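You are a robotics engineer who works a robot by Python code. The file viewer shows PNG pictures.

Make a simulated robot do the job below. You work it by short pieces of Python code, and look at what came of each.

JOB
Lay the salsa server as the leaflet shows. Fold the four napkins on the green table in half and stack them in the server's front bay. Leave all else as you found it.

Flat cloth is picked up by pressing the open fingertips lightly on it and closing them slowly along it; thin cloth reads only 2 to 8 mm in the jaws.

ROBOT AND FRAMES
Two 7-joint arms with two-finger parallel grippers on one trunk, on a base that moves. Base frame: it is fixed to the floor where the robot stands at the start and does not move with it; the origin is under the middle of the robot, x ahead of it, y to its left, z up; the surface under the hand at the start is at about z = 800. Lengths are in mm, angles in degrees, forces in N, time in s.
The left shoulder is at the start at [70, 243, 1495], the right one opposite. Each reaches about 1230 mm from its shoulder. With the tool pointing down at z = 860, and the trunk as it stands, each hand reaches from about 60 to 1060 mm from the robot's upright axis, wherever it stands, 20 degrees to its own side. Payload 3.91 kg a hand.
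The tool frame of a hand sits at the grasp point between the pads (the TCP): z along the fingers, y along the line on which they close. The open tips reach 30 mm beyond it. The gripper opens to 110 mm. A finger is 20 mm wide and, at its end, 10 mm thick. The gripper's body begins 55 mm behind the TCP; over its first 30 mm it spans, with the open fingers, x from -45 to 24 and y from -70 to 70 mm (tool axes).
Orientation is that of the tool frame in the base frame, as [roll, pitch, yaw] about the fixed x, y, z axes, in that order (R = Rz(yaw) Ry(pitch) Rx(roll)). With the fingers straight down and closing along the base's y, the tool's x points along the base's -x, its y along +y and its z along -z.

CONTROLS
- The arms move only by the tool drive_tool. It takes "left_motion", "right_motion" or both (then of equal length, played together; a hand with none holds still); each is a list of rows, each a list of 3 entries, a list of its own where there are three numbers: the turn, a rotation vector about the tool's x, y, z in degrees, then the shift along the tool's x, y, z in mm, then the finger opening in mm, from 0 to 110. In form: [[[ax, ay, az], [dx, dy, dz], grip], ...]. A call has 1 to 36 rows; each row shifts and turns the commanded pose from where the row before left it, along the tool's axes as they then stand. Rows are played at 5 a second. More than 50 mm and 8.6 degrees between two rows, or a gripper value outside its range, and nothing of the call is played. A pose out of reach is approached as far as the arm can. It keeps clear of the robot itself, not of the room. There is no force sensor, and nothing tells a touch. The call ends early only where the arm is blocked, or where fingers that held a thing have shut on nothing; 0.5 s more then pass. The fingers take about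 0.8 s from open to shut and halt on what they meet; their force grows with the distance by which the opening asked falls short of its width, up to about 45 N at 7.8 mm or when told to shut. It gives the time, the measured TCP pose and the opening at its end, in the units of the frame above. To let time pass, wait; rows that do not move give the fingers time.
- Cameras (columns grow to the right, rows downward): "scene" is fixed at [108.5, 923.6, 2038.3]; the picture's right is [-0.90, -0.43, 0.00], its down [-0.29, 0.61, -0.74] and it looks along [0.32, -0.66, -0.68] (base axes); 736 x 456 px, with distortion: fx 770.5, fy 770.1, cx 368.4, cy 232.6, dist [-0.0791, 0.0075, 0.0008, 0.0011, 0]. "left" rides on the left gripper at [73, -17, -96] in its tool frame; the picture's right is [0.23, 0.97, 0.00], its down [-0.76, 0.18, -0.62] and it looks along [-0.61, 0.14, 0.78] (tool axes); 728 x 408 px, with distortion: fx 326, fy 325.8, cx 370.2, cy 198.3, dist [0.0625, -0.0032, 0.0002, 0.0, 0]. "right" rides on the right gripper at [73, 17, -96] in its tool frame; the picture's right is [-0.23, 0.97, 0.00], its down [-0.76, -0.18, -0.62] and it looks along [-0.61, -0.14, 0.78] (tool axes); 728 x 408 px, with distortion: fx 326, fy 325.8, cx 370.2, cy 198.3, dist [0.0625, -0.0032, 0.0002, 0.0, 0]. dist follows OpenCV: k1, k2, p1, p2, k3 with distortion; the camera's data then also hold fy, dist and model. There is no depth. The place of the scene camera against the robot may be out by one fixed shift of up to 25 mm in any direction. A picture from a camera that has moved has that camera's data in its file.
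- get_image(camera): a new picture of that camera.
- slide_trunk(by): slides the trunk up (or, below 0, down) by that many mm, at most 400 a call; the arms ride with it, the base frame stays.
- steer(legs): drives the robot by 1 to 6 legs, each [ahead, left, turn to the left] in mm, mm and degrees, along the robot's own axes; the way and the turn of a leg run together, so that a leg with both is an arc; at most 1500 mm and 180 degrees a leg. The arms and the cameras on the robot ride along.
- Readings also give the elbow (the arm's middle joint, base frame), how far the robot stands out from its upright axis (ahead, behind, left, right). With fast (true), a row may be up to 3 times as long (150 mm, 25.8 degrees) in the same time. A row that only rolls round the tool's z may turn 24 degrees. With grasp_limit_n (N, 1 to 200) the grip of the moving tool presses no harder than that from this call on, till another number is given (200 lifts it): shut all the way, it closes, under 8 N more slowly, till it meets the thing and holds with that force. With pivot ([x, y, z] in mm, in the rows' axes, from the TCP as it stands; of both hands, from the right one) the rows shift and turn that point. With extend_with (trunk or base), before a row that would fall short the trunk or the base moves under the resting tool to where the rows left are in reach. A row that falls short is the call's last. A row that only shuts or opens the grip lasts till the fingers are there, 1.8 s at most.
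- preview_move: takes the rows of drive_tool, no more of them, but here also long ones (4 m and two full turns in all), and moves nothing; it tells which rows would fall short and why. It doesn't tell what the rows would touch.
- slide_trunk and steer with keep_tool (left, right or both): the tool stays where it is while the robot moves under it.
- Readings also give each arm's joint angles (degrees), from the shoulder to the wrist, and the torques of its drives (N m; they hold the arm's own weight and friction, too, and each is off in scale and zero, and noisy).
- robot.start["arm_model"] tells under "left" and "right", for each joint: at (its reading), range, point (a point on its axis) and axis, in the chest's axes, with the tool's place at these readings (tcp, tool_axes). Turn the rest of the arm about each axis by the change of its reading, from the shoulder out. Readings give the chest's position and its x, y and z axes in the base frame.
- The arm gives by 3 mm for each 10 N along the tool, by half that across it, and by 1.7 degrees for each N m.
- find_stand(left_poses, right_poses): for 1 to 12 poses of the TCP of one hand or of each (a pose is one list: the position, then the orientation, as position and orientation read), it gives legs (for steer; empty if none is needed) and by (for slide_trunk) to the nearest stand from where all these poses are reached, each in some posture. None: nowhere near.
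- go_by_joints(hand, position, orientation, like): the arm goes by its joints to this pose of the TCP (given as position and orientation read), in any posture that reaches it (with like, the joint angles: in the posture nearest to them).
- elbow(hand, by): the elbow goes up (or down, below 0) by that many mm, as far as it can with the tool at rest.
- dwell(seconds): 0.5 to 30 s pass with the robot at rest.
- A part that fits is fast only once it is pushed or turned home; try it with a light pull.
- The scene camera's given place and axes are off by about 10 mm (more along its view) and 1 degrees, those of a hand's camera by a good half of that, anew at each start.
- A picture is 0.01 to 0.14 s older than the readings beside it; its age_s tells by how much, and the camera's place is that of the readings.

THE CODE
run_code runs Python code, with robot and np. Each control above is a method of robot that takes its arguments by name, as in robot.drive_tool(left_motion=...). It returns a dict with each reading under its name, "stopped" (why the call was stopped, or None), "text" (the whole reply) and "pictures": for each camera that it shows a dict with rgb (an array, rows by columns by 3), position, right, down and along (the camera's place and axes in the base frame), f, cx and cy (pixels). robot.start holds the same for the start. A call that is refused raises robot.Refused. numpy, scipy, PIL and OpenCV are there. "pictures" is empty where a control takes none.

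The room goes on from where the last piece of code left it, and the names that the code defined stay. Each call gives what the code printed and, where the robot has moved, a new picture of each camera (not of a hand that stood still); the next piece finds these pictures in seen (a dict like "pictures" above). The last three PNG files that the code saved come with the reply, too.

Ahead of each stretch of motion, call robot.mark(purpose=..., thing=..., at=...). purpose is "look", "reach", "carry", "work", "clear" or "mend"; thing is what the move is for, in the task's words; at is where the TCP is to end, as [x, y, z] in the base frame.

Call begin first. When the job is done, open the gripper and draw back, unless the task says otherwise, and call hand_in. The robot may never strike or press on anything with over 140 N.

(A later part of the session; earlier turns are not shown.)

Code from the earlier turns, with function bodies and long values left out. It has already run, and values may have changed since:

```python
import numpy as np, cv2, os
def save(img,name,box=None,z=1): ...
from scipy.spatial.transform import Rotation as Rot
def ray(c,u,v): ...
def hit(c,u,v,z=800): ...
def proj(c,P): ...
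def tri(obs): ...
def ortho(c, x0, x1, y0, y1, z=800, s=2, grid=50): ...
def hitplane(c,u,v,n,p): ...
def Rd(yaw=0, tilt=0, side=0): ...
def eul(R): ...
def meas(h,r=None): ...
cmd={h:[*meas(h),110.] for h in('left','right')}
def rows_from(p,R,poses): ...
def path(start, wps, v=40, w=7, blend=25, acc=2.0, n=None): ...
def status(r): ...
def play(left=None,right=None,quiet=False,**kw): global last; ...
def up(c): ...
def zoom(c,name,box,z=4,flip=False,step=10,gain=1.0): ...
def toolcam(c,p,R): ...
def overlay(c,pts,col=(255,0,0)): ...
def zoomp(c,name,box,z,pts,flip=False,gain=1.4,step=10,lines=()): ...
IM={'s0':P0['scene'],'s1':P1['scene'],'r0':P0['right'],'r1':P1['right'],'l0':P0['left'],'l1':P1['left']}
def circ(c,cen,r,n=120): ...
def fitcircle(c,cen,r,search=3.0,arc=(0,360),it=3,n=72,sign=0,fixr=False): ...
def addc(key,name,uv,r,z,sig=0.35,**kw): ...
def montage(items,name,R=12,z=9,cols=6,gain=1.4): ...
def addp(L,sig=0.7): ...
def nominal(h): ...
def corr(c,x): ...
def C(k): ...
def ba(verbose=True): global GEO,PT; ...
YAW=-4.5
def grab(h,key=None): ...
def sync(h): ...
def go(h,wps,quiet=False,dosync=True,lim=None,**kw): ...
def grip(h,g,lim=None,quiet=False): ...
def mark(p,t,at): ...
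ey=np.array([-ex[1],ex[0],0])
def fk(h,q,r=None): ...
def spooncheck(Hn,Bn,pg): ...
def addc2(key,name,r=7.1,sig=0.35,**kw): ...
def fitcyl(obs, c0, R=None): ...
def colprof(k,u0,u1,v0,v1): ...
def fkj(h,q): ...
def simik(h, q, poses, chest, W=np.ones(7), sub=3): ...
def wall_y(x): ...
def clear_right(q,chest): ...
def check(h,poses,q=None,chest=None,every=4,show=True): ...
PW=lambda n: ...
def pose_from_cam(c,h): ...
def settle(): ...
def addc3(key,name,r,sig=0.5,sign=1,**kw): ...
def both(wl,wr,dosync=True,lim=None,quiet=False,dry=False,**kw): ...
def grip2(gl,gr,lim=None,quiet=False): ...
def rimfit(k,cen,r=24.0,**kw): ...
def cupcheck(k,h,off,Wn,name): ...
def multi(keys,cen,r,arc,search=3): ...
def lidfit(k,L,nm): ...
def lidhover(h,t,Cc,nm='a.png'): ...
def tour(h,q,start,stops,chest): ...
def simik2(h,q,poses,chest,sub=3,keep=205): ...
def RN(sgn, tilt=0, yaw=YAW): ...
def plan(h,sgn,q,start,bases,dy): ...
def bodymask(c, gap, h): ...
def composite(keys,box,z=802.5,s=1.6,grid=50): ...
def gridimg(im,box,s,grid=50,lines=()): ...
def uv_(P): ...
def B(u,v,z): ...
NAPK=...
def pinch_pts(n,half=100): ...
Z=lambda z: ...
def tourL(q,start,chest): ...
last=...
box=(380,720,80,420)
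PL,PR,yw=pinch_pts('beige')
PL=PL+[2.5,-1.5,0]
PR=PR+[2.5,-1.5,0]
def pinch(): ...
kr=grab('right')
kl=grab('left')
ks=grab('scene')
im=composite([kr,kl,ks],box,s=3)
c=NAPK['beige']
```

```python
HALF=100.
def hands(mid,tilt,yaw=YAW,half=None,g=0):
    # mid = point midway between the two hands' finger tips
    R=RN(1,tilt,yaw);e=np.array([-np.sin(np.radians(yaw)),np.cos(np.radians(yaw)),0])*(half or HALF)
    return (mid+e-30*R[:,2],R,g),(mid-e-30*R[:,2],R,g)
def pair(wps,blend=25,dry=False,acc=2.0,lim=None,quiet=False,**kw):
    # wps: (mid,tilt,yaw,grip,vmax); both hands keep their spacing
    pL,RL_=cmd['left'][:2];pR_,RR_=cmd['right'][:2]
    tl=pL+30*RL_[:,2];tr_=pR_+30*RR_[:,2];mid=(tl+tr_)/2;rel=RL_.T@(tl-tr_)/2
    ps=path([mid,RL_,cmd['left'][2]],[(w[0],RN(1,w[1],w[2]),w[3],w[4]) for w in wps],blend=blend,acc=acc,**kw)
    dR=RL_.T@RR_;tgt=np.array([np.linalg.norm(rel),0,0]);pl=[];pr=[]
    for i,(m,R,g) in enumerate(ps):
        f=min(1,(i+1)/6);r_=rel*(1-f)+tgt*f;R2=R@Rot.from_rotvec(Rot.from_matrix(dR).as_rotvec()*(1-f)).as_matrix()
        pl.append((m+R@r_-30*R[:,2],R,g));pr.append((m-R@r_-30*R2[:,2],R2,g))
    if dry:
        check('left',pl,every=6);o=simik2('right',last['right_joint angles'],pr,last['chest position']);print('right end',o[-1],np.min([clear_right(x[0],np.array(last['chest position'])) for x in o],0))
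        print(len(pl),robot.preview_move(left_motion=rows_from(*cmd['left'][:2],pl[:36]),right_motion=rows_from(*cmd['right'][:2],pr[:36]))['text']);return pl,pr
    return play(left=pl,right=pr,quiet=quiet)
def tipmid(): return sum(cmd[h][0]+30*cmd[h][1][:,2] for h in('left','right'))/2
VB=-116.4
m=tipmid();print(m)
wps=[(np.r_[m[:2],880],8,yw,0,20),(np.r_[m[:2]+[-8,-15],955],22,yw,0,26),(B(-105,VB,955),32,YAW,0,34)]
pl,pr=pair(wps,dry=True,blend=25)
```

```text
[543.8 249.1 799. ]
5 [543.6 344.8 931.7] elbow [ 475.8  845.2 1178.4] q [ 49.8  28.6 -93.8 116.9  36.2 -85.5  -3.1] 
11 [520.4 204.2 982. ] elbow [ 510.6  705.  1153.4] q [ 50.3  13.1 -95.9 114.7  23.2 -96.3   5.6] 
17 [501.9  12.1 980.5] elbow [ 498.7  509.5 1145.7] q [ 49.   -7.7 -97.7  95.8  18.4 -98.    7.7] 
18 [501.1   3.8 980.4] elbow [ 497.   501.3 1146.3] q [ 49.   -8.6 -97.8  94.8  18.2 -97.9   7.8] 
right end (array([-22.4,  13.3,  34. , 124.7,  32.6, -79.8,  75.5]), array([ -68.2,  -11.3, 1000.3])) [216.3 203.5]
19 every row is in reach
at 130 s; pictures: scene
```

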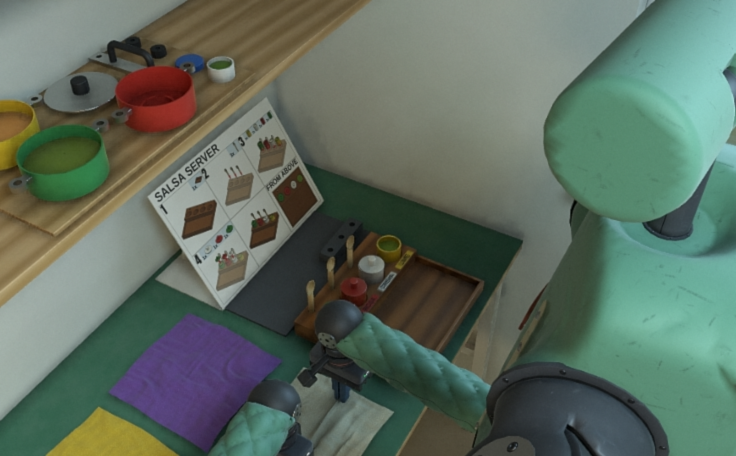

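```python
def slack(pl,pr,s_=1.0):
    for i in range(len(pl)):
        f=min(1,(i+1)/4)*s_
        pl[i]=(pl[i][0]-pl[i][1][:,0]*f,pl[i][1],pl[i][2]);pr[i]=(pr[i][0]+pr[i][1][:,0]*f,pr[i][1],pr[i][2])
slack(pl,pr)
mark('carry','beige napkin',pr[-1][0])
play(left=pl,right=pr)
```

```text
t: 131.4
left_position: [548.1, 345.9, 904.3]
left_orientation: [172.9, 0.0, 85.2]
left_finger_gap: 1.9
left_joint angles: [49.4, 28.1, -93.3, 112.9, 40.5, -83.5, -5.8]
left_joint torques: [32.93, 1.98, 12.06, 10.57, -0.26, -0.26, 0.04]
left_elbow: [475.0, 840.0, 1171.0]
right_position: [532.4, 148.4, 904.1]
right_orientation: [172.7, -0.1, 85.1]
right_finger_gap: 2.2
right_joint angles: [-12.3, -4.9, 1.1, 122.5, -4.8, -102.3, 91.0]
right_joint torques: [5.77, -3.23, -1.35, 24.72, -0.23, 0.42, 0.06]
right_elbow: [20.0, 179.0, 960.0]
left joints allow a turn about the tool's z of: [200.0, -240.0]
right joints allow a turn about the tool's z of: [0.0, -340.0]
trunk travel left (down, up): [-940.0, 0.0]
robot x, y, heading: [26.7, 374.9, -0.4]
stands out: [570.0, 270.0, 540.0, 320.0]
chest position: [38.8, 377.5, 1494.0]
chest axes: [[1.0, -0.0028, -0.0063], [0.0028, 1.0, -0.0007], [0.0063, 0.0007, 1.0]]
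stopped in row 7 (right hand): the arm was blocked (arm near the robot's body); the commanded pose is now the measured one
t 131.4 stopped stopped in row 7 (right hand): the arm was blocked (arm near the robot's body); the commanded pose is now the measured one
left [548.1 345.9 904.3] err [0. 0. 0.] rot 0.0 gap 1.9 elbow [475.0, 840.0, 1171.0] j [49.4, 28.1, -93.3, 112.9, 40.5, -83.5, -5.8]
right [532.4 148.4 904.1] err [0. 0. 0.] rot 0.0 gap 2.2 elbow [20.0, 179.0, 960.0] j [-12.3, -4.9, 1.1, 122.5, -4.8, -102.3, 91.0]
out [570.0, 270.0, 540.0, 320.0] trunk [-940.0, 0.0] base [26.7, 374.9, -0.4]
at 132 s; pictures: scene, right, left
```

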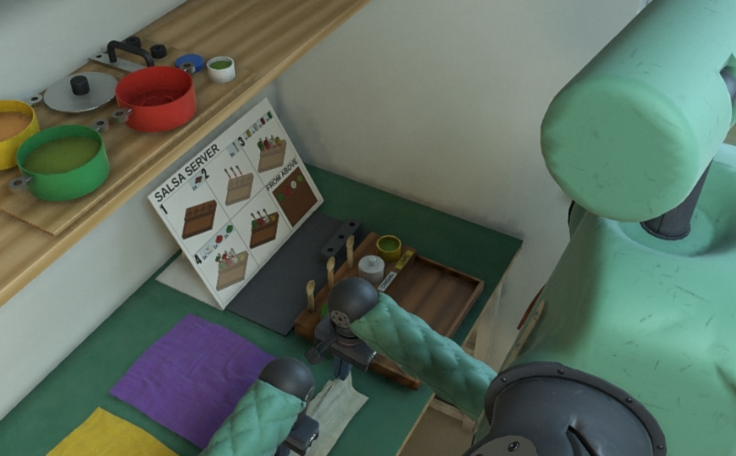

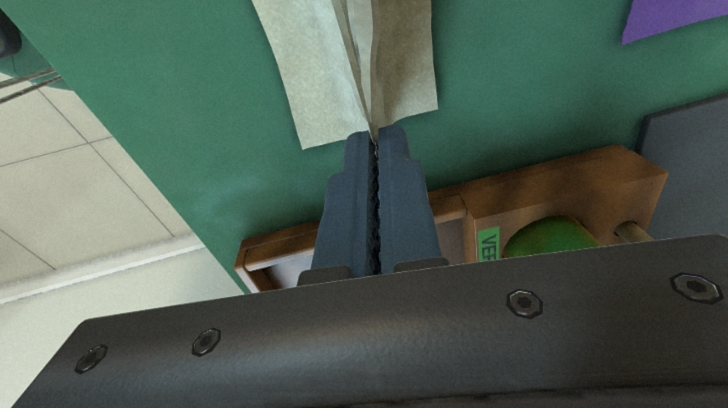

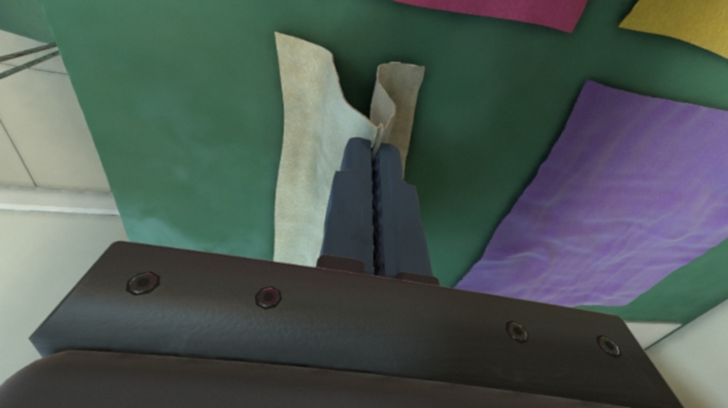

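```python
mark('mend','right elbow clear of the trunk',meas('right')[0])
r=robot.elbow(hand='right',by=12);last=r;print(r['text']);status(r)
```

```text
t: 133.2
left_position: [547.5, 344.7, 904.3]
left_orientation: [172.8, -0.1, 85.2]
left_finger_gap: 1.9
left_joint angles: [49.4, 28.2, -93.4, 112.9, 40.4, -83.5, -5.7]
left_joint torques: [33.09, 1.58, 12.32, 10.05, -0.18, -0.3, 0.04]
left_elbow: [474.0, 840.0, 1171.0]
right_position: [531.8, 147.3, 903.9]
right_orientation: [172.6, -0.2, 85.1]
right_finger_gap: 2.2
right_joint angles: [-11.0, 12.5, -10.2, 122.5, 8.1, -101.7, 110.1]
right_joint torques: [6.49, 5.03, 2.69, 24.23, -0.32, 0.41, 0.06]
right_elbow: [33.0, 24.0, 968.0]
trunk travel left (down, up): [-940.0, 0.0]
robot x, y, heading: [26.7, 375.0, -0.4]
stands out: [570.0, 270.0, 540.0, 430.0]
chest position: [38.5, 375.2, 1494.2]
chest axes: [[1.0, -0.0028, -0.0061], [0.0028, 1.0, 0.0009], [0.0061, -0.0009, 1.0]]
t 133.2 stopped None
left [547.5 344.7 904.3] err [-0.6 -1.2  0. ] rot 0.1 gap 1.9 elbow [474.0, 840.0, 1171.0] j [49.4, 28.2, -93.4, 112.9, 40.4, -83.5, -5.7]
right [531.8 147.3 903.9] err [-0.6 -1.1 -0.2] rot 0.1 gap 2.2 elbow [33.0, 24.0, 968.0] j [-11.0, 12.5, -10.2, 122.5, 8.1, -101.7, 110.1]
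out [570.0, 270.0, 540.0, 430.0] trunk [-940.0, 0.0] base [26.7, 375.0, -0.4]
at 133 s; pictures: scene
```

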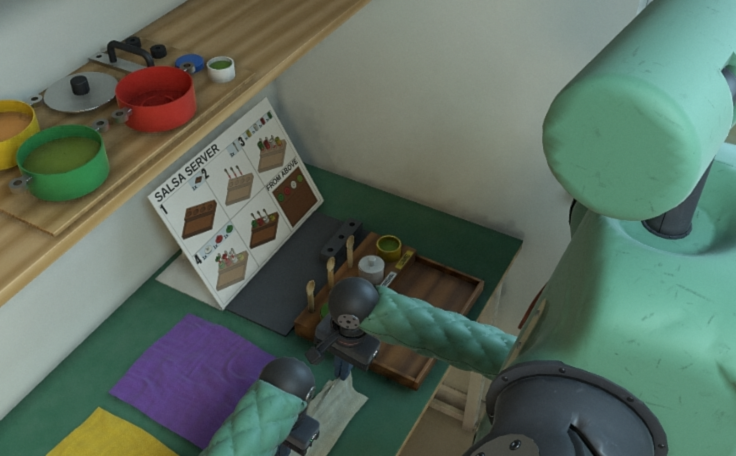

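```python
sync('left');sync('right');m=tipmid();print(m,np.linalg.norm(cmd['left'][0]-cmd['right'][0]))
wps=[(np.r_[m[:2]+[-5,-15],952],20,yw,0,24),(B(-105,VB,952),32,YAW,0,34)]
pl,pr=pair(wps,dry=True,blend=25)
mark('carry','beige napkin',pr[-1][0])
play(left=pl,right=pr)
kr=grab('right');kl=grab('left');ks=grab('scene')
zoom(IM[ks],'a.png',(290,220,500,400),5,gain=1.3,step=20)
```

```text
[543.4 245.7 874.3] 198.02376120051855
5 [530.3 273.  979.8] elbow [ 503.2  776.8 1170.1] q [ 51.1  21.1 -95.1 119.2  27.3 -93.1   3.5] 
11 [508.3  70.3 978.1] elbow [ 510.7  567.5 1144.5] q [ 49.7  -1.3 -97.4 102.3  20.4 -97.9   7.7] 
14 [501.1   2.8 977.4] elbow [ 499.4  499.8 1147.4] q [ 49.2  -8.6 -98.3  94.8  18.4 -97.7   8.3] 
right end (array([-32.4,  29.1,  25.9, 124.7,  36.3, -68.2,  92.5]), array([-118.1, -145.3, 1083.2])) [204.  158.4]
15 every row is in reach
t 137.8 stopped None
left [500.7   2.8 976.2] err [-0.4  0.  -1.2] rot 0.4 gap 1.9 elbow [499.0, 505.0, 1145.0] j [49.4, -8.1, -98.1, 95.0, 17.6, -97.7, 8.2]
right [ 485.2 -194.5  977.1] err [-0.3  0.1 -0.3] rot 0.2 gap 2.2 elbow [-114.0, -139.0, 1077.0] j [-31.1, 28.6, 25.5, 124.8, 35.8, -68.8, 92.1]
out [570.0, 270.0, 310.0, 630.0] trunk [-940.0, 0.0] base [26.7, 374.9, -0.4]
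picture r37
picture l20
picture s6
at 138 s; pictures: scene, right, left, a.png
```

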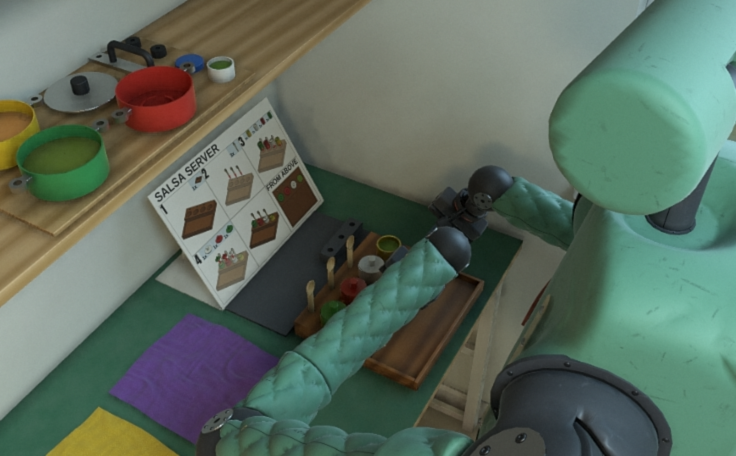

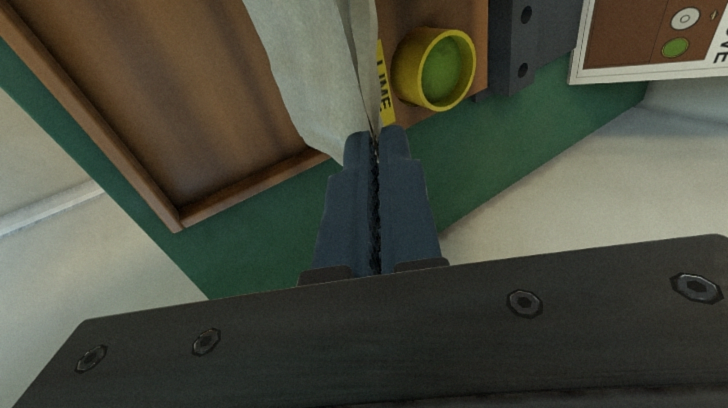

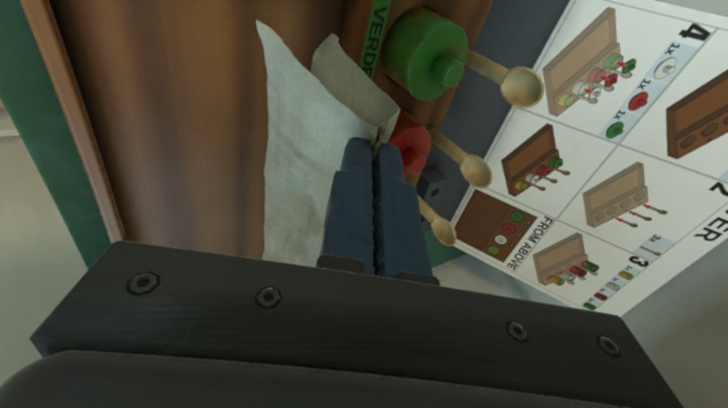

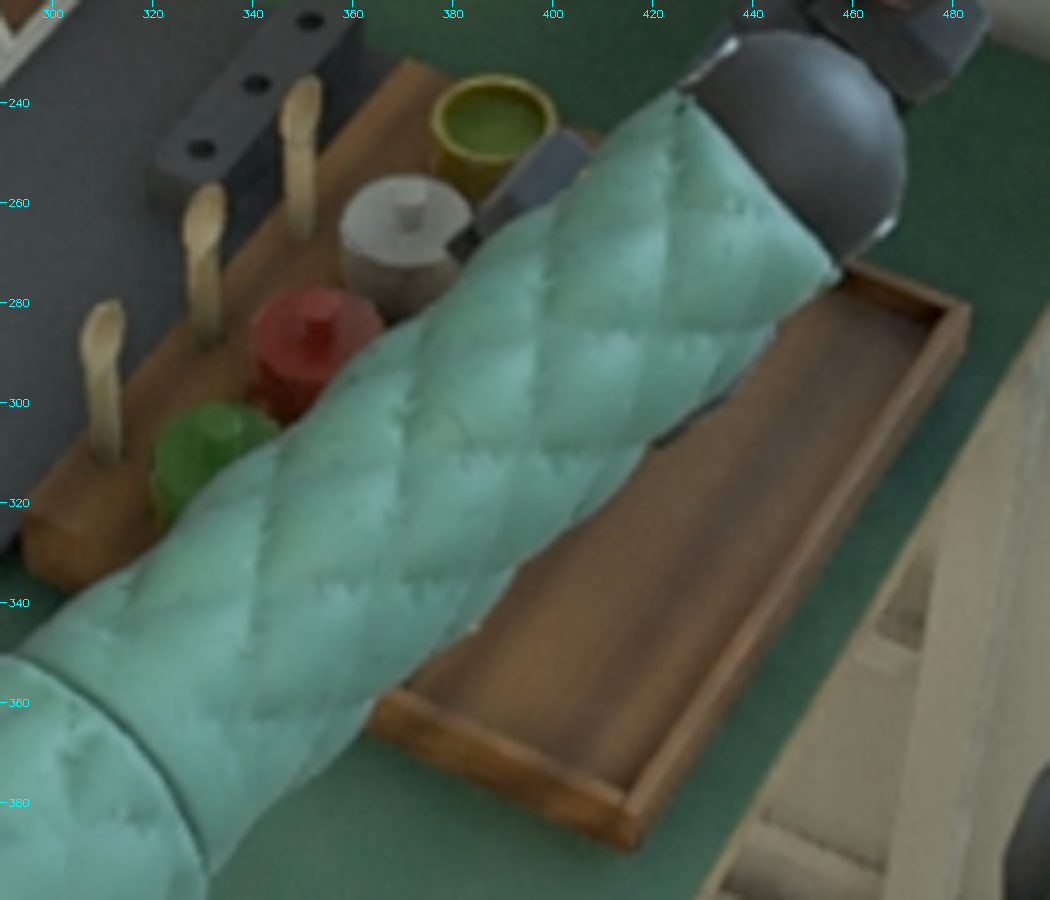

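```python
cl,cr=C(kl),C(kr)
for v in(4,9,14):print(v,uv_(hitplane(cl,257,19,ey,B(0,v,0))),uv_(hitplane(cl,333,33,ey,B(0,v,0))))
for v in(-236,-241,-246):print(v,uv_(hitplane(cr,307,145,ey,B(0,v,0))))
print(uv_(tipmid()))
zoom(IM[kl],'a.png',(230,0,450,260),4,True,gain=1.3,step=20);zoom(IM[kr],'b.png',(230,0,450,260),4,True,gain=1.3,step=20)
```

```text
4 [-116.5    4.   828.5] [-69.    4.  838.3]
9 [-123.     9.   848.2] [-79.8   9.  857.1]
14 [-129.5   14.   867.9] [-90.5  14.  875.9]
-236 [-116.3 -236.   874.6]
-241 [-113.9 -241.   864. ]
-246 [-111.5 -246.   853.5]
[-105.  -116.4  952. ]
at 138 s; pictures: a.png, b.png
```

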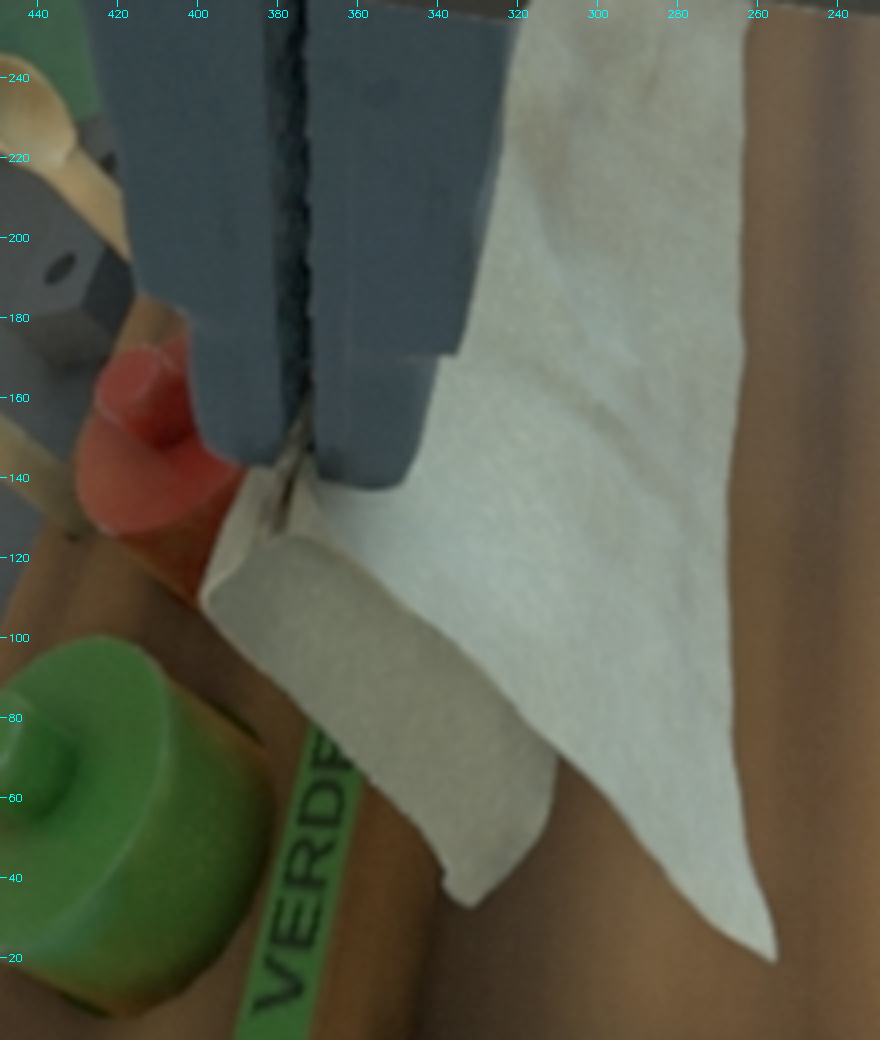

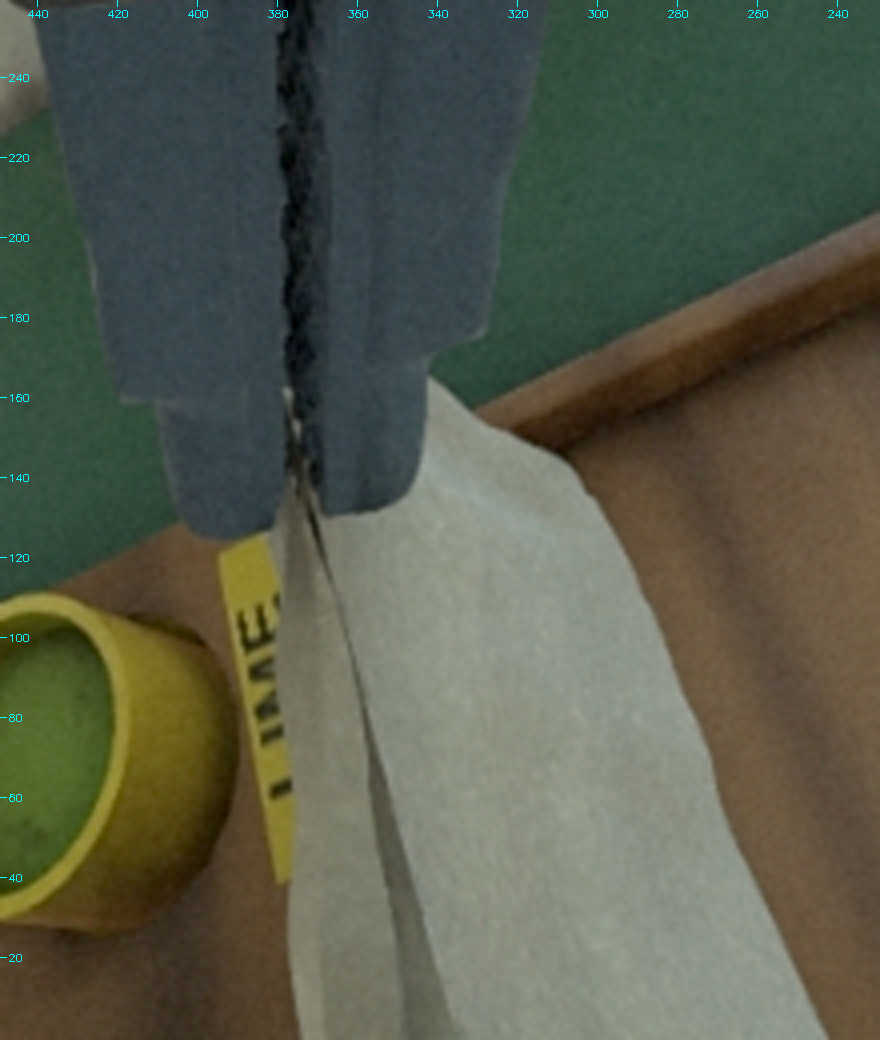

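```python
print('brown thing',hit(C('r34'),45,240,0),hit(C('r34'),0,290,0),hit(C('r34'),0,225,300),hit(C('r33'),0,215,0))
def laywps(zf,uf=-82):
    return [(B(-252,VB,921),10,YAW,0,18),(B(-190,VB,905),5,YAW,0,20),(B(-130,VB,zf+52),0,YAW,0,18),(B(-100,VB,zf+13),0,YAW,0,14),(B(uf,VB,zf),0,YAW,0,8)]
wps=[(B(-245,VB,948),14,YAW,0,28)]+laywps(817)
pl,pr=pair(wps,dry=True,blend=15)
check('right',pr,every=3)
```

```text
brown thing [-1089.2  -367.9     0. ] [-1568.1  -575.2     0. ] [-664.5 -111.4  300. ] [-356.5 -415.2    0. ]
5 [373.5  12.8 975.1] elbow [ 444.3  496.2 1093.6] q [  40.9   -8.3  -95.5  101.7   28.6 -103.9    9.9] 
11 [449.    6.9 923.8] elbow [ 447.6  507.5 1093.5] q [ 40.7  -7.  -89.7  90.7  37.8 -95.9   0. ] 
17 [519.7   1.3 863.5] elbow [ 450.2  496.4 1098.8] q [ 41.2  -8.2 -87.7  77.8  41.1 -88.5  -8.8] 
21 [539.8  -0.3 847. ] elbow [ 451.   490.1 1101.4] q [ 41.4  -8.9 -87.5  74.   41.4 -86.2 -11. ] 
right end (array([-16. ,  36.3,   7.5, 104.5,  36.8, -90.4,  97.2]), array([  16.5, -198.7, 1067.6])) [145.5 101.9]
22 every row is in reach
2 [ 433.3 -190.5  977.6] elbow [-150.7 -151.  1100.1] q [-36.6  28.9  27.6 128.2  37.4 -74.7  93.4] [196.4 154.1]
5 [ 358.  -184.5  975.1] elbow [-195.2 -156.5 1136.2] q [-43.6  29.4  30.  131.6  39.9 -82.3  94.5] [188.2 157.1]
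8 [ 378.2 -186.1  943.6] elbow [-155.8 -177.9 1123.8] q [-39.   32.4  25.  126.7  39.3 -86.9  96.5] [169.2 134.8]
11 [ 433.4 -190.5  923.8] elbow [ -86.1 -201.5 1103.2] q [-30.2  35.9  18.6 120.2  39.5 -91.5  98.6] [149.8 109.7]
14 [ 478.6 -194.   895.4] elbow [ -29.7 -208.8 1087.2] q [-22.6  37.3  12.8 113.1  39.1 -93.6  98.9] [145.8 101.9]
17 [ 504.2 -196.1  863.5] elbow [  -3.9 -202.5 1075. ] q [-18.9  36.7   9.5 107.9  37.6 -91.4  97.8] [153.7 107.4]
20 [ 522.7 -197.5  848.2] elbow [  14.9 -199.  1068.1] q [-16.2  36.3   7.6 104.8  36.9 -90.4  97.2] [158.4 111.3]
21 [ 524.3 -197.6  847. ] elbow [  16.5 -198.7 1067.6] q [-16.   36.3   7.5 104.5  36.8 -90.4  97.2] [158.8 111.6]
min wall,sill [145.5 101.9]
at 138 s; pictures: scene
```

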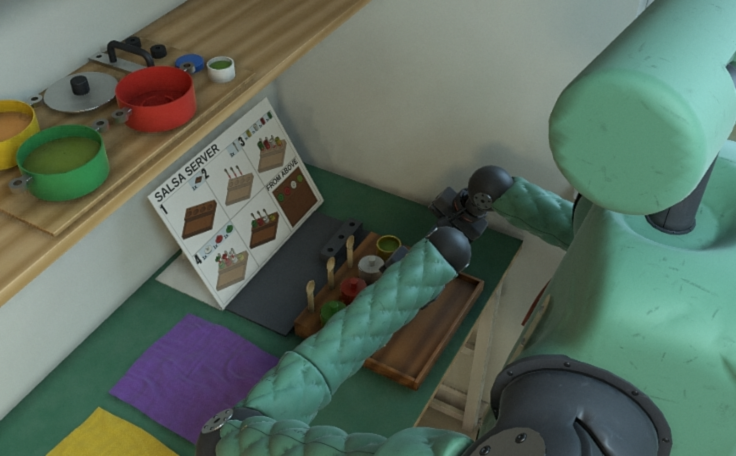

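```python
mark('carry','beige napkin',pr[-1][0])
play(left=pl,right=pr)
kr=grab('right');kl=grab('left');ks=grab('scene')
bbox=(360,640,-300,100)
BAY=[B(-209.5,35.5,0),B(-47.5,35.5,0),B(-47.5,-268.3,0),B(-209.5,-268.3,0),B(-209.5,35.5,0)]
save(gridimg(composite([kr,kl,ks],bbox,z=813,s=3),bbox,3,lines=[BAY]),'a.png')
```

```text
t 142.9 stopped None
left [540.4  -0.4 846. ] err [ 0.6 -0.1 -1. ] rot 0.4 gap 1.9 elbow [453.0, 495.0, 1103.0] j [41.8, -9.2, -87.5, 73.5, 41.0, -86.0, -11.1]
right [ 524.5 -197.3  846.7] err [ 0.2  0.3 -0.3] rot 0.1 gap 2.2 elbow [18.0, -190.0, 1068.0] j [-15.4, 36.4, 7.5, 104.3, 36.7, -90.2, 96.9]
out [570.0, 270.0, 310.0, 660.0] trunk [-940.0, 0.0] base [26.7, 374.9, -0.4]
picture r38
picture l21
picture s7
at 143 s; pictures: scene, right, left, a.png
```

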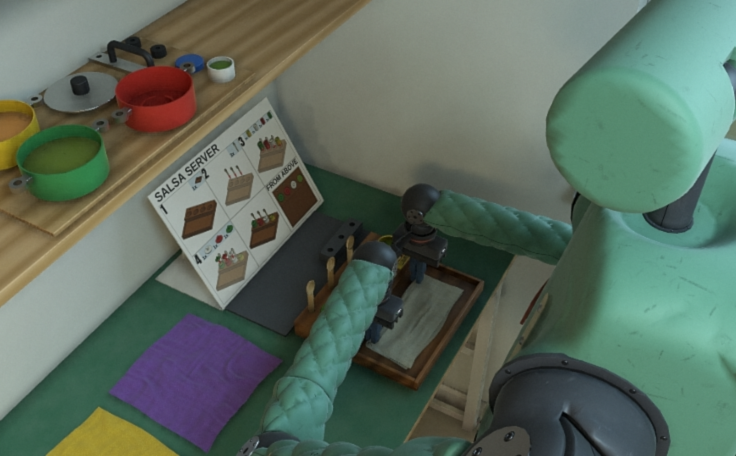

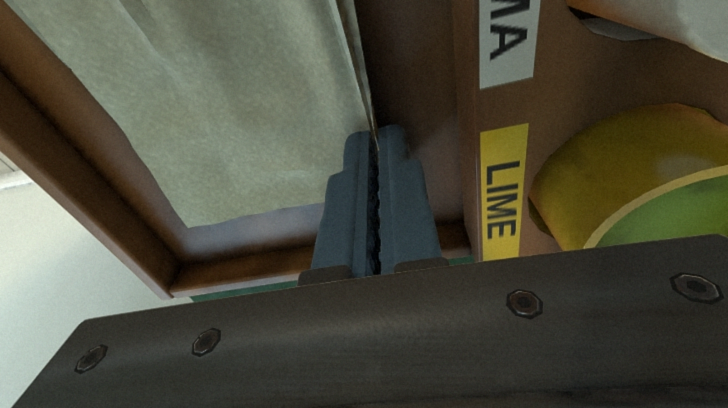

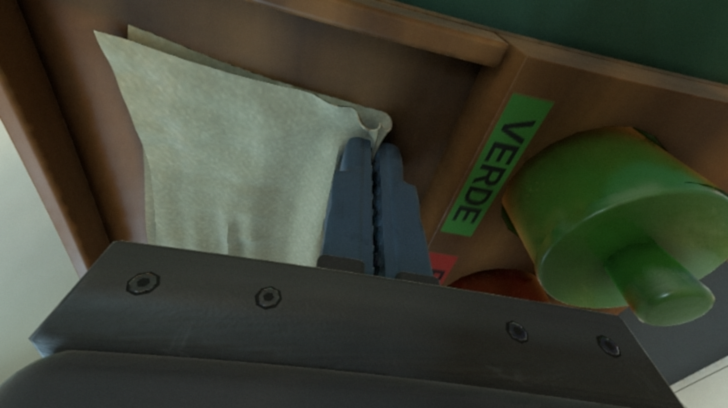

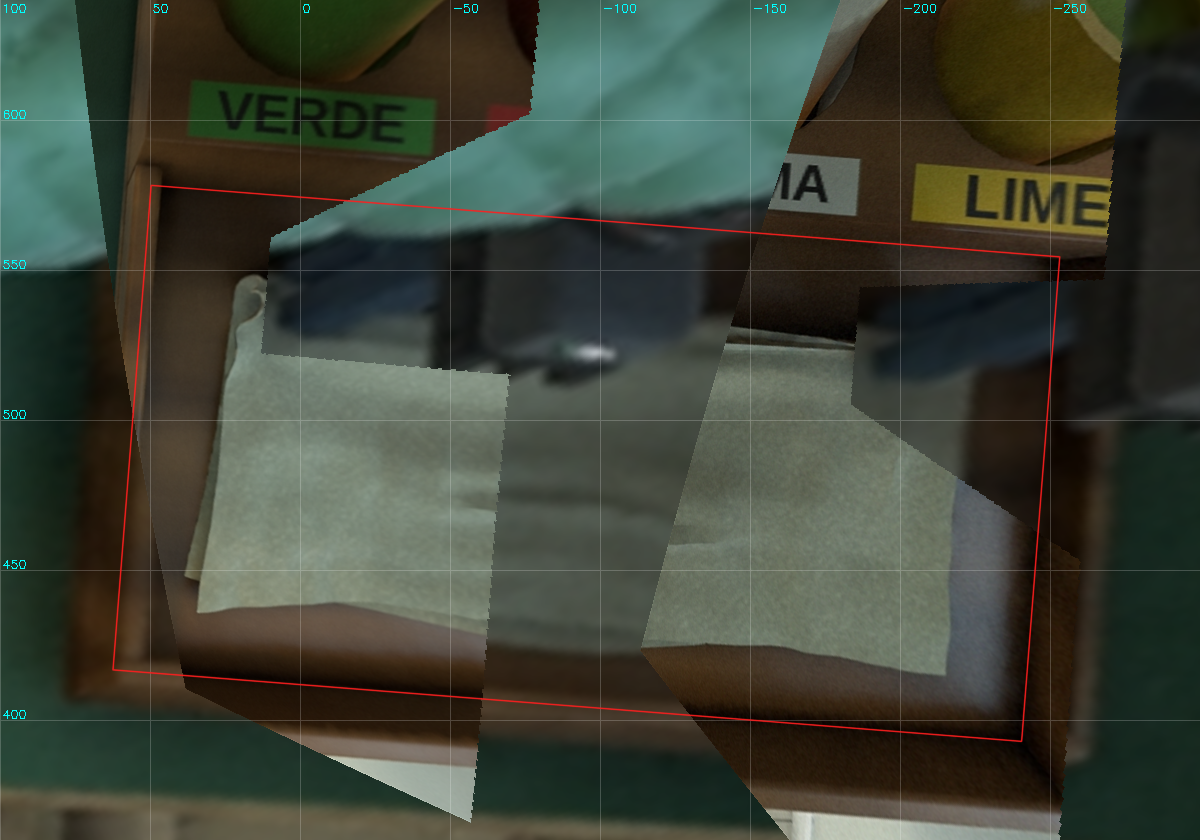

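```python
mark('clear','beige napkin',cmd['right'][0]+Z(100))
grip2(22,22,quiet=True)
m=tipmid()
pair([(m+Z(35),0,YAW,26,14),(m+[-12,25,110],8,YAW,52,28)],blend=15)
kr=grab('right');kl=grab('left');ks=grab('scene')
save(gridimg(composite([kr,kl,ks],bbox,z=813,s=3),bbox,3,lines=[BAY]),'a.png')
```

```text
t 145.9 stopped None
left [523.8  26.1 955.8] err [ 0.1  1.  -0.9] rot 0.2 gap 53.0 elbow [486.0, 534.0, 1123.0] j [46.0, -4.9, -87.5, 90.9, 37.5, -95.1, -2.7]
right [ 508.  -172.   956.3] err [-0.1  0.3 -0.4] rot 0.3 gap 53.3 elbow [-20.0, -198.0, 1082.0] j [-20.7, 36.9, 14.8, 119.3, 38.6, -92.9, 100.9]
out [560.0, 270.0, 310.0, 670.0] trunk [-940.0, 0.0] base [26.7, 374.9, -0.4]
picture r39
picture l22
picture s8
at 146 s; pictures: scene, right, left, a.png
```

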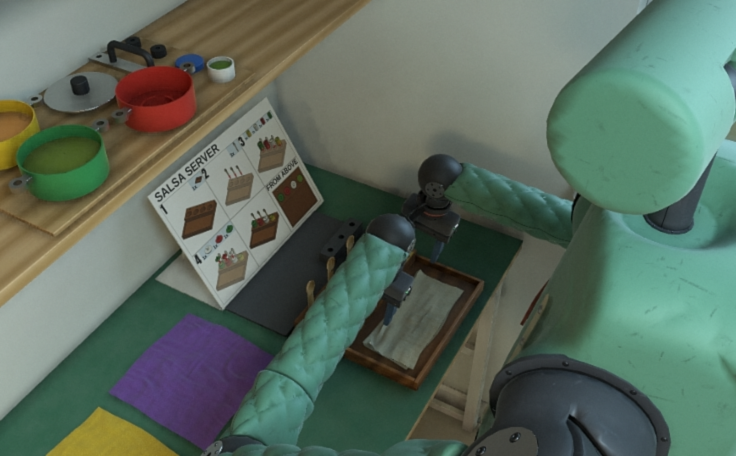

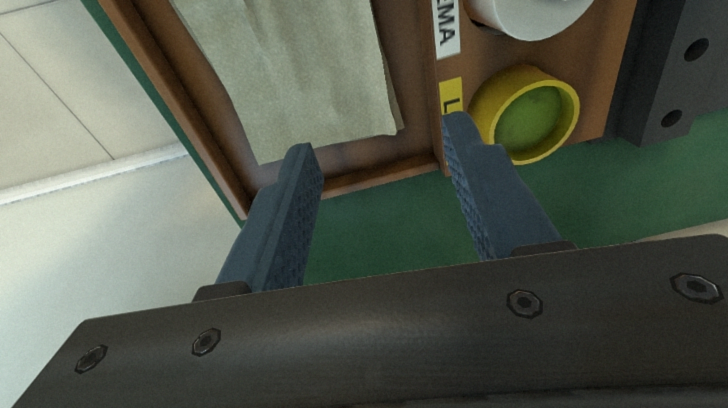

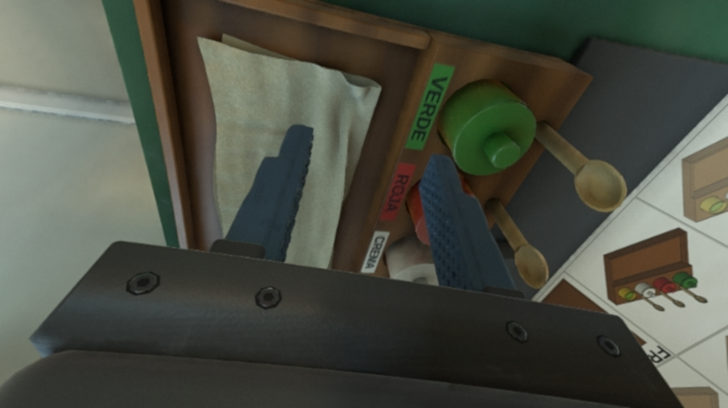

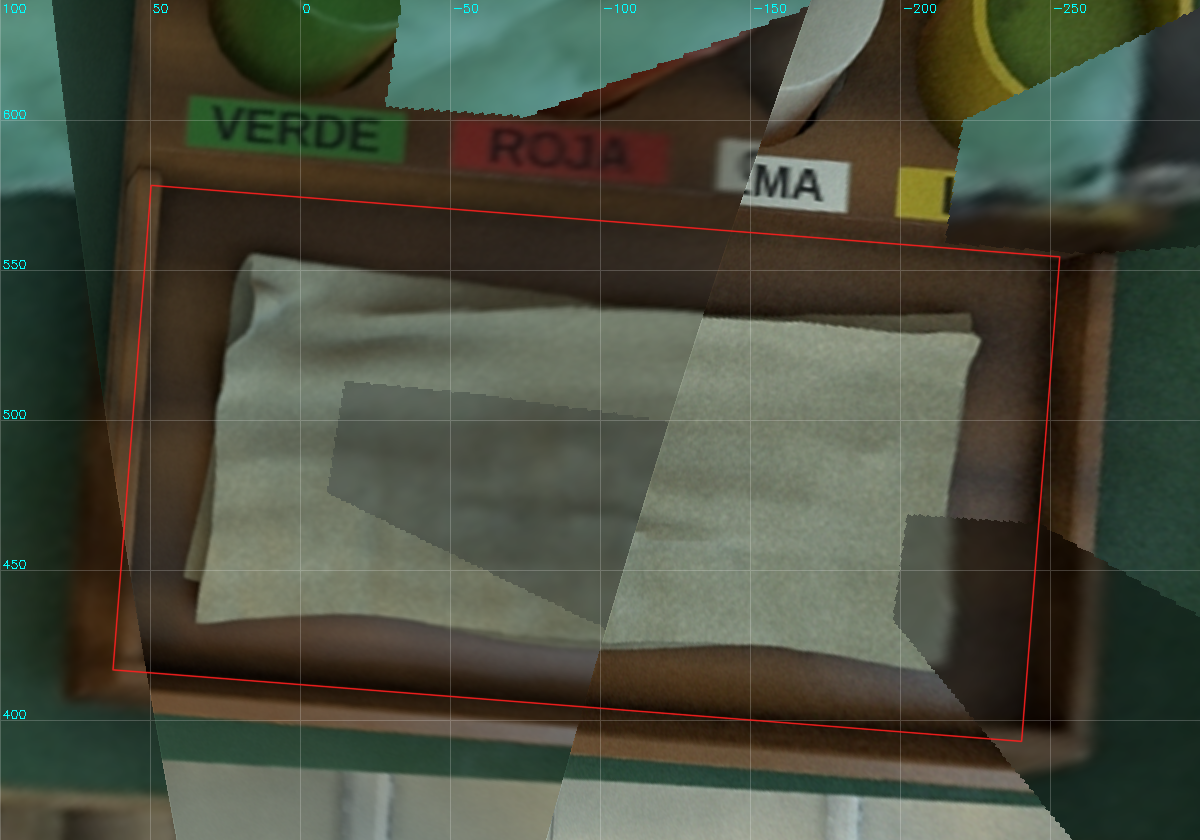

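```python
zoom(IM[kl],'a.png',(180,10,420,270),4,True,gain=1.3,step=20);zoom(IM[kr],'b.png',(230,0,450,180),5,True,gain=1.4,step=20)
```

```text
at 146 s; pictures: a.png, b.png
```

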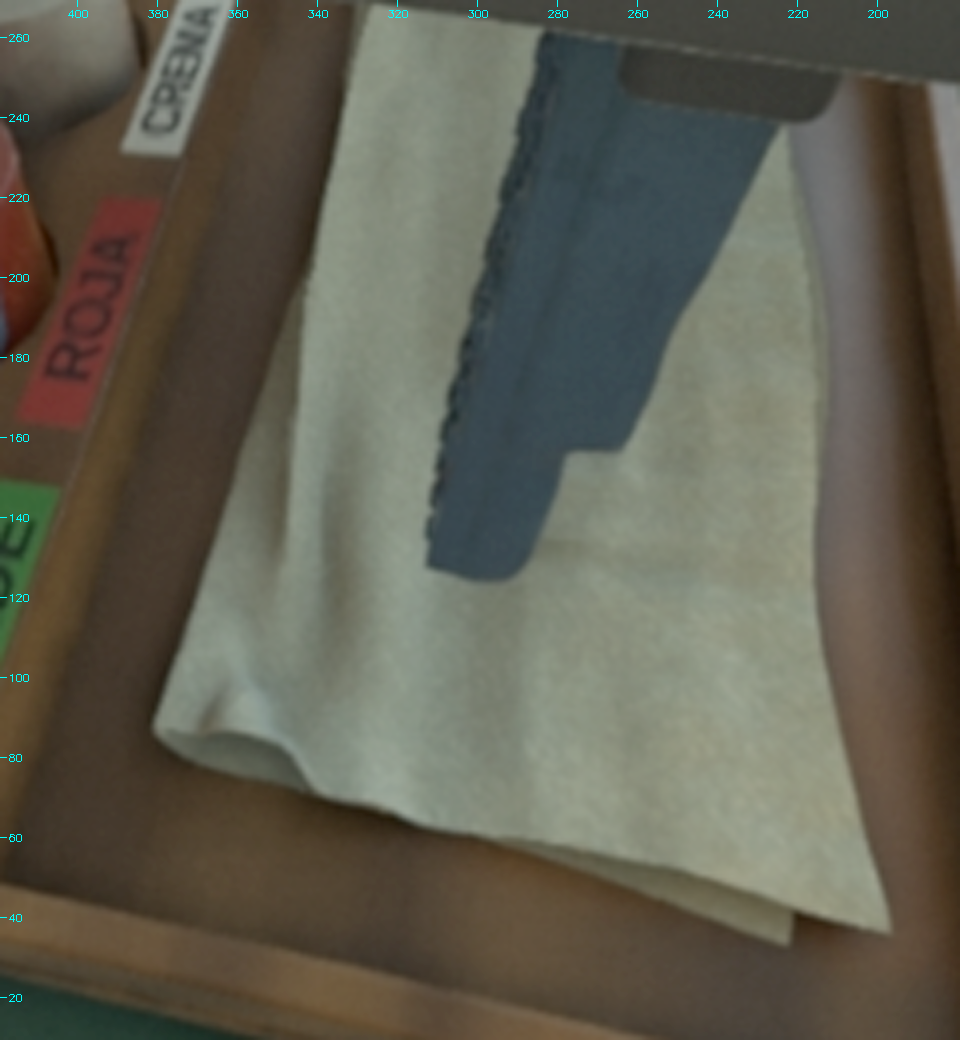

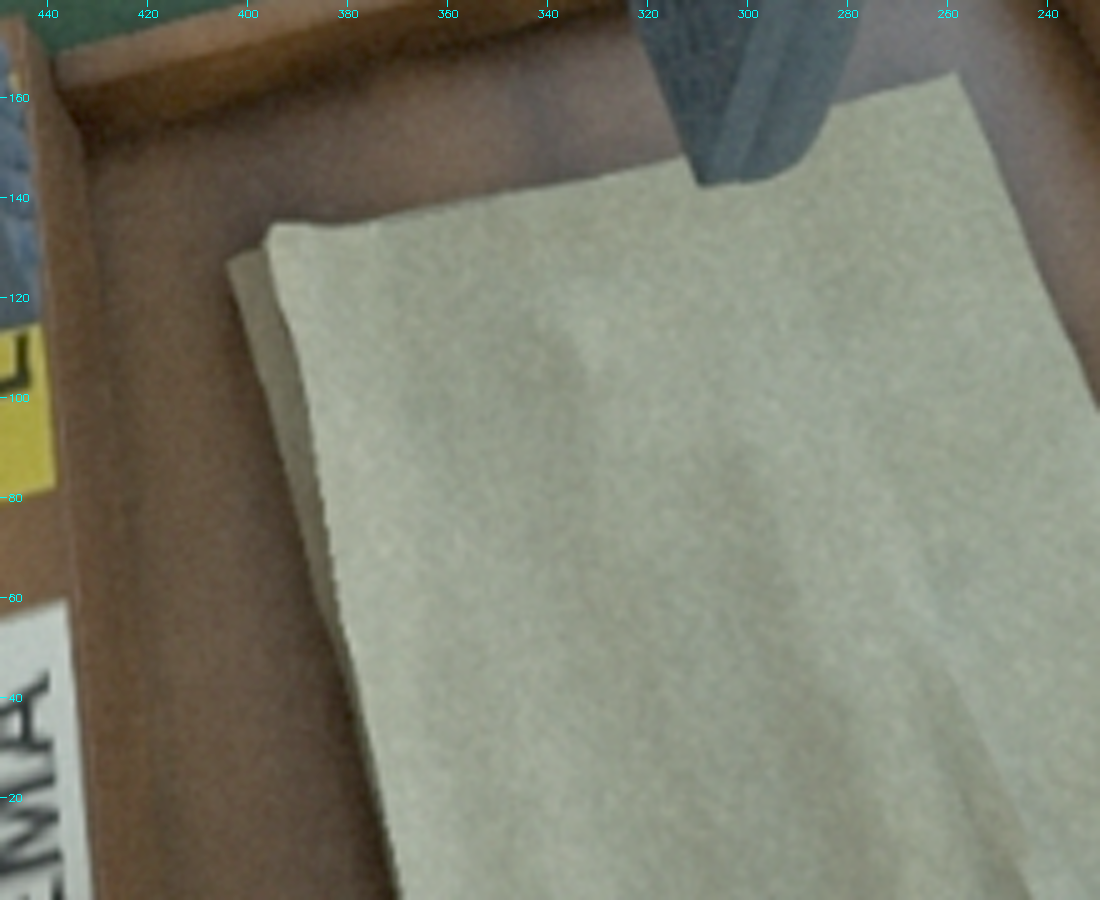

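```python
W0=38
PL,PR,yw=pinch_pts('purple');mP=(PL+PR)/2
def pair2(wps,half=100,**kw):
    pl,pr=pair(wps,dry=True,**kw);h0=np.linalg.norm(cmd['left'][0]-cmd['right'][0])/2
    slack(pl,pr,h0-half);return pl,pr
sync('left');sync('right')
pl,pr=pair2([(np.r_[560,190,930],10,yw,W0,42),(mP+[-40,0,915],4,yw,W0,42),(mP+Z(870),0,yw,W0,26)],blend=45)
check('right',pr)
mark('reach','purple napkin',PR+Z(831))
play(left=pl,right=pr)
kr=grab('right');kl=grab('left');ks=grab('scene')
box=(660,990,70,400)
im=composite([kr,kl,ks],box,s=3);c=NAPK['purple'];save(gridimg(im,box,3,lines=[c+c[:1],[PL,PR]]),'a.png')
```

```text
5 [552.8 219.9 958.6] elbow [ 488.1  722.2 1133.5] q [ 46.5  15.8 -86.5 109.3  38.4 -93.9  -5.3] 
11 [729.5 323.2 948.8] elbow [ 511.1  784.8 1187.9] q [ 52.3  22.7 -80.8  95.5  50.3 -84.9 -23.7] 
16 [830.1 334.9 900. ] elbow [ 533.4  731.7 1192.9] q [ 54.1  16.8 -79.3  75.   57.3 -80.9 -37.3] 
right end (array([  21.6,   14.4,  -18.6,   86.1,   20.2, -102.7,  112.2]), array([ 329.1,    1.9, 1018.7])) [152.7 107.1]
17 every row is in reach
3 [524.8 -57.2 957.7] elbow [  10.7 -165.4 1045.3] q [-16.2  32.2   3.9 124.8  30.3 -97.2 109.5] [191.7 143.7]
7 [561.2  87.  958.4] elbow [ 79.9 -91.  997.4] q [  -6.8   24.3  -11.   125.2   19.2 -103.   117.5] [270.2 222.2]
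11 [712.5 124.5 948.8] elbow [236.2 -36.7 995.1] q [  11.    18.5  -16.2  106.3   19.6 -106.   115.6] [334. 286.]
15 [809.  136.3 904.3] elbow [ 325.2   -0.3 1017.3] q [  21.2   14.7  -18.4   87.3   20.2 -102.9  112.4] [375.7 333. ]
16 [813.1 136.2 900. ] elbow [ 329.     1.5 1018.7] q [  21.6   14.5  -18.5   86.1   20.2 -102.6  112.2] [377.7 335.6]
min wall,sill [152.7 107. ]
t 149.8 stopped None
left [829.7 335.8 902.4] err [-0.5  0.3  2.4] rot 0.3 gap 37.9 elbow [533.9, 739.0, 1192.0] j [54.3, 16.7, -78.7, 75.9, 56.2, -81.4, -36.3]
right [812.9 136.9 901.5] err [-0.2  0.7  1.5] rot 0.3 gap 38.2 elbow [325.0, 8.0, 1018.0] j [21.6, 14.6, -17.8, 87.0, 20.1, -102.7, 111.5]
out [860.0, 270.0, 450.0, 450.0] trunk [-940.0, 0.0] base [26.7, 374.9, -0.4]
picture r40
picture l23
picture s9
at 150 s; pictures: scene, right, left, a.png
```

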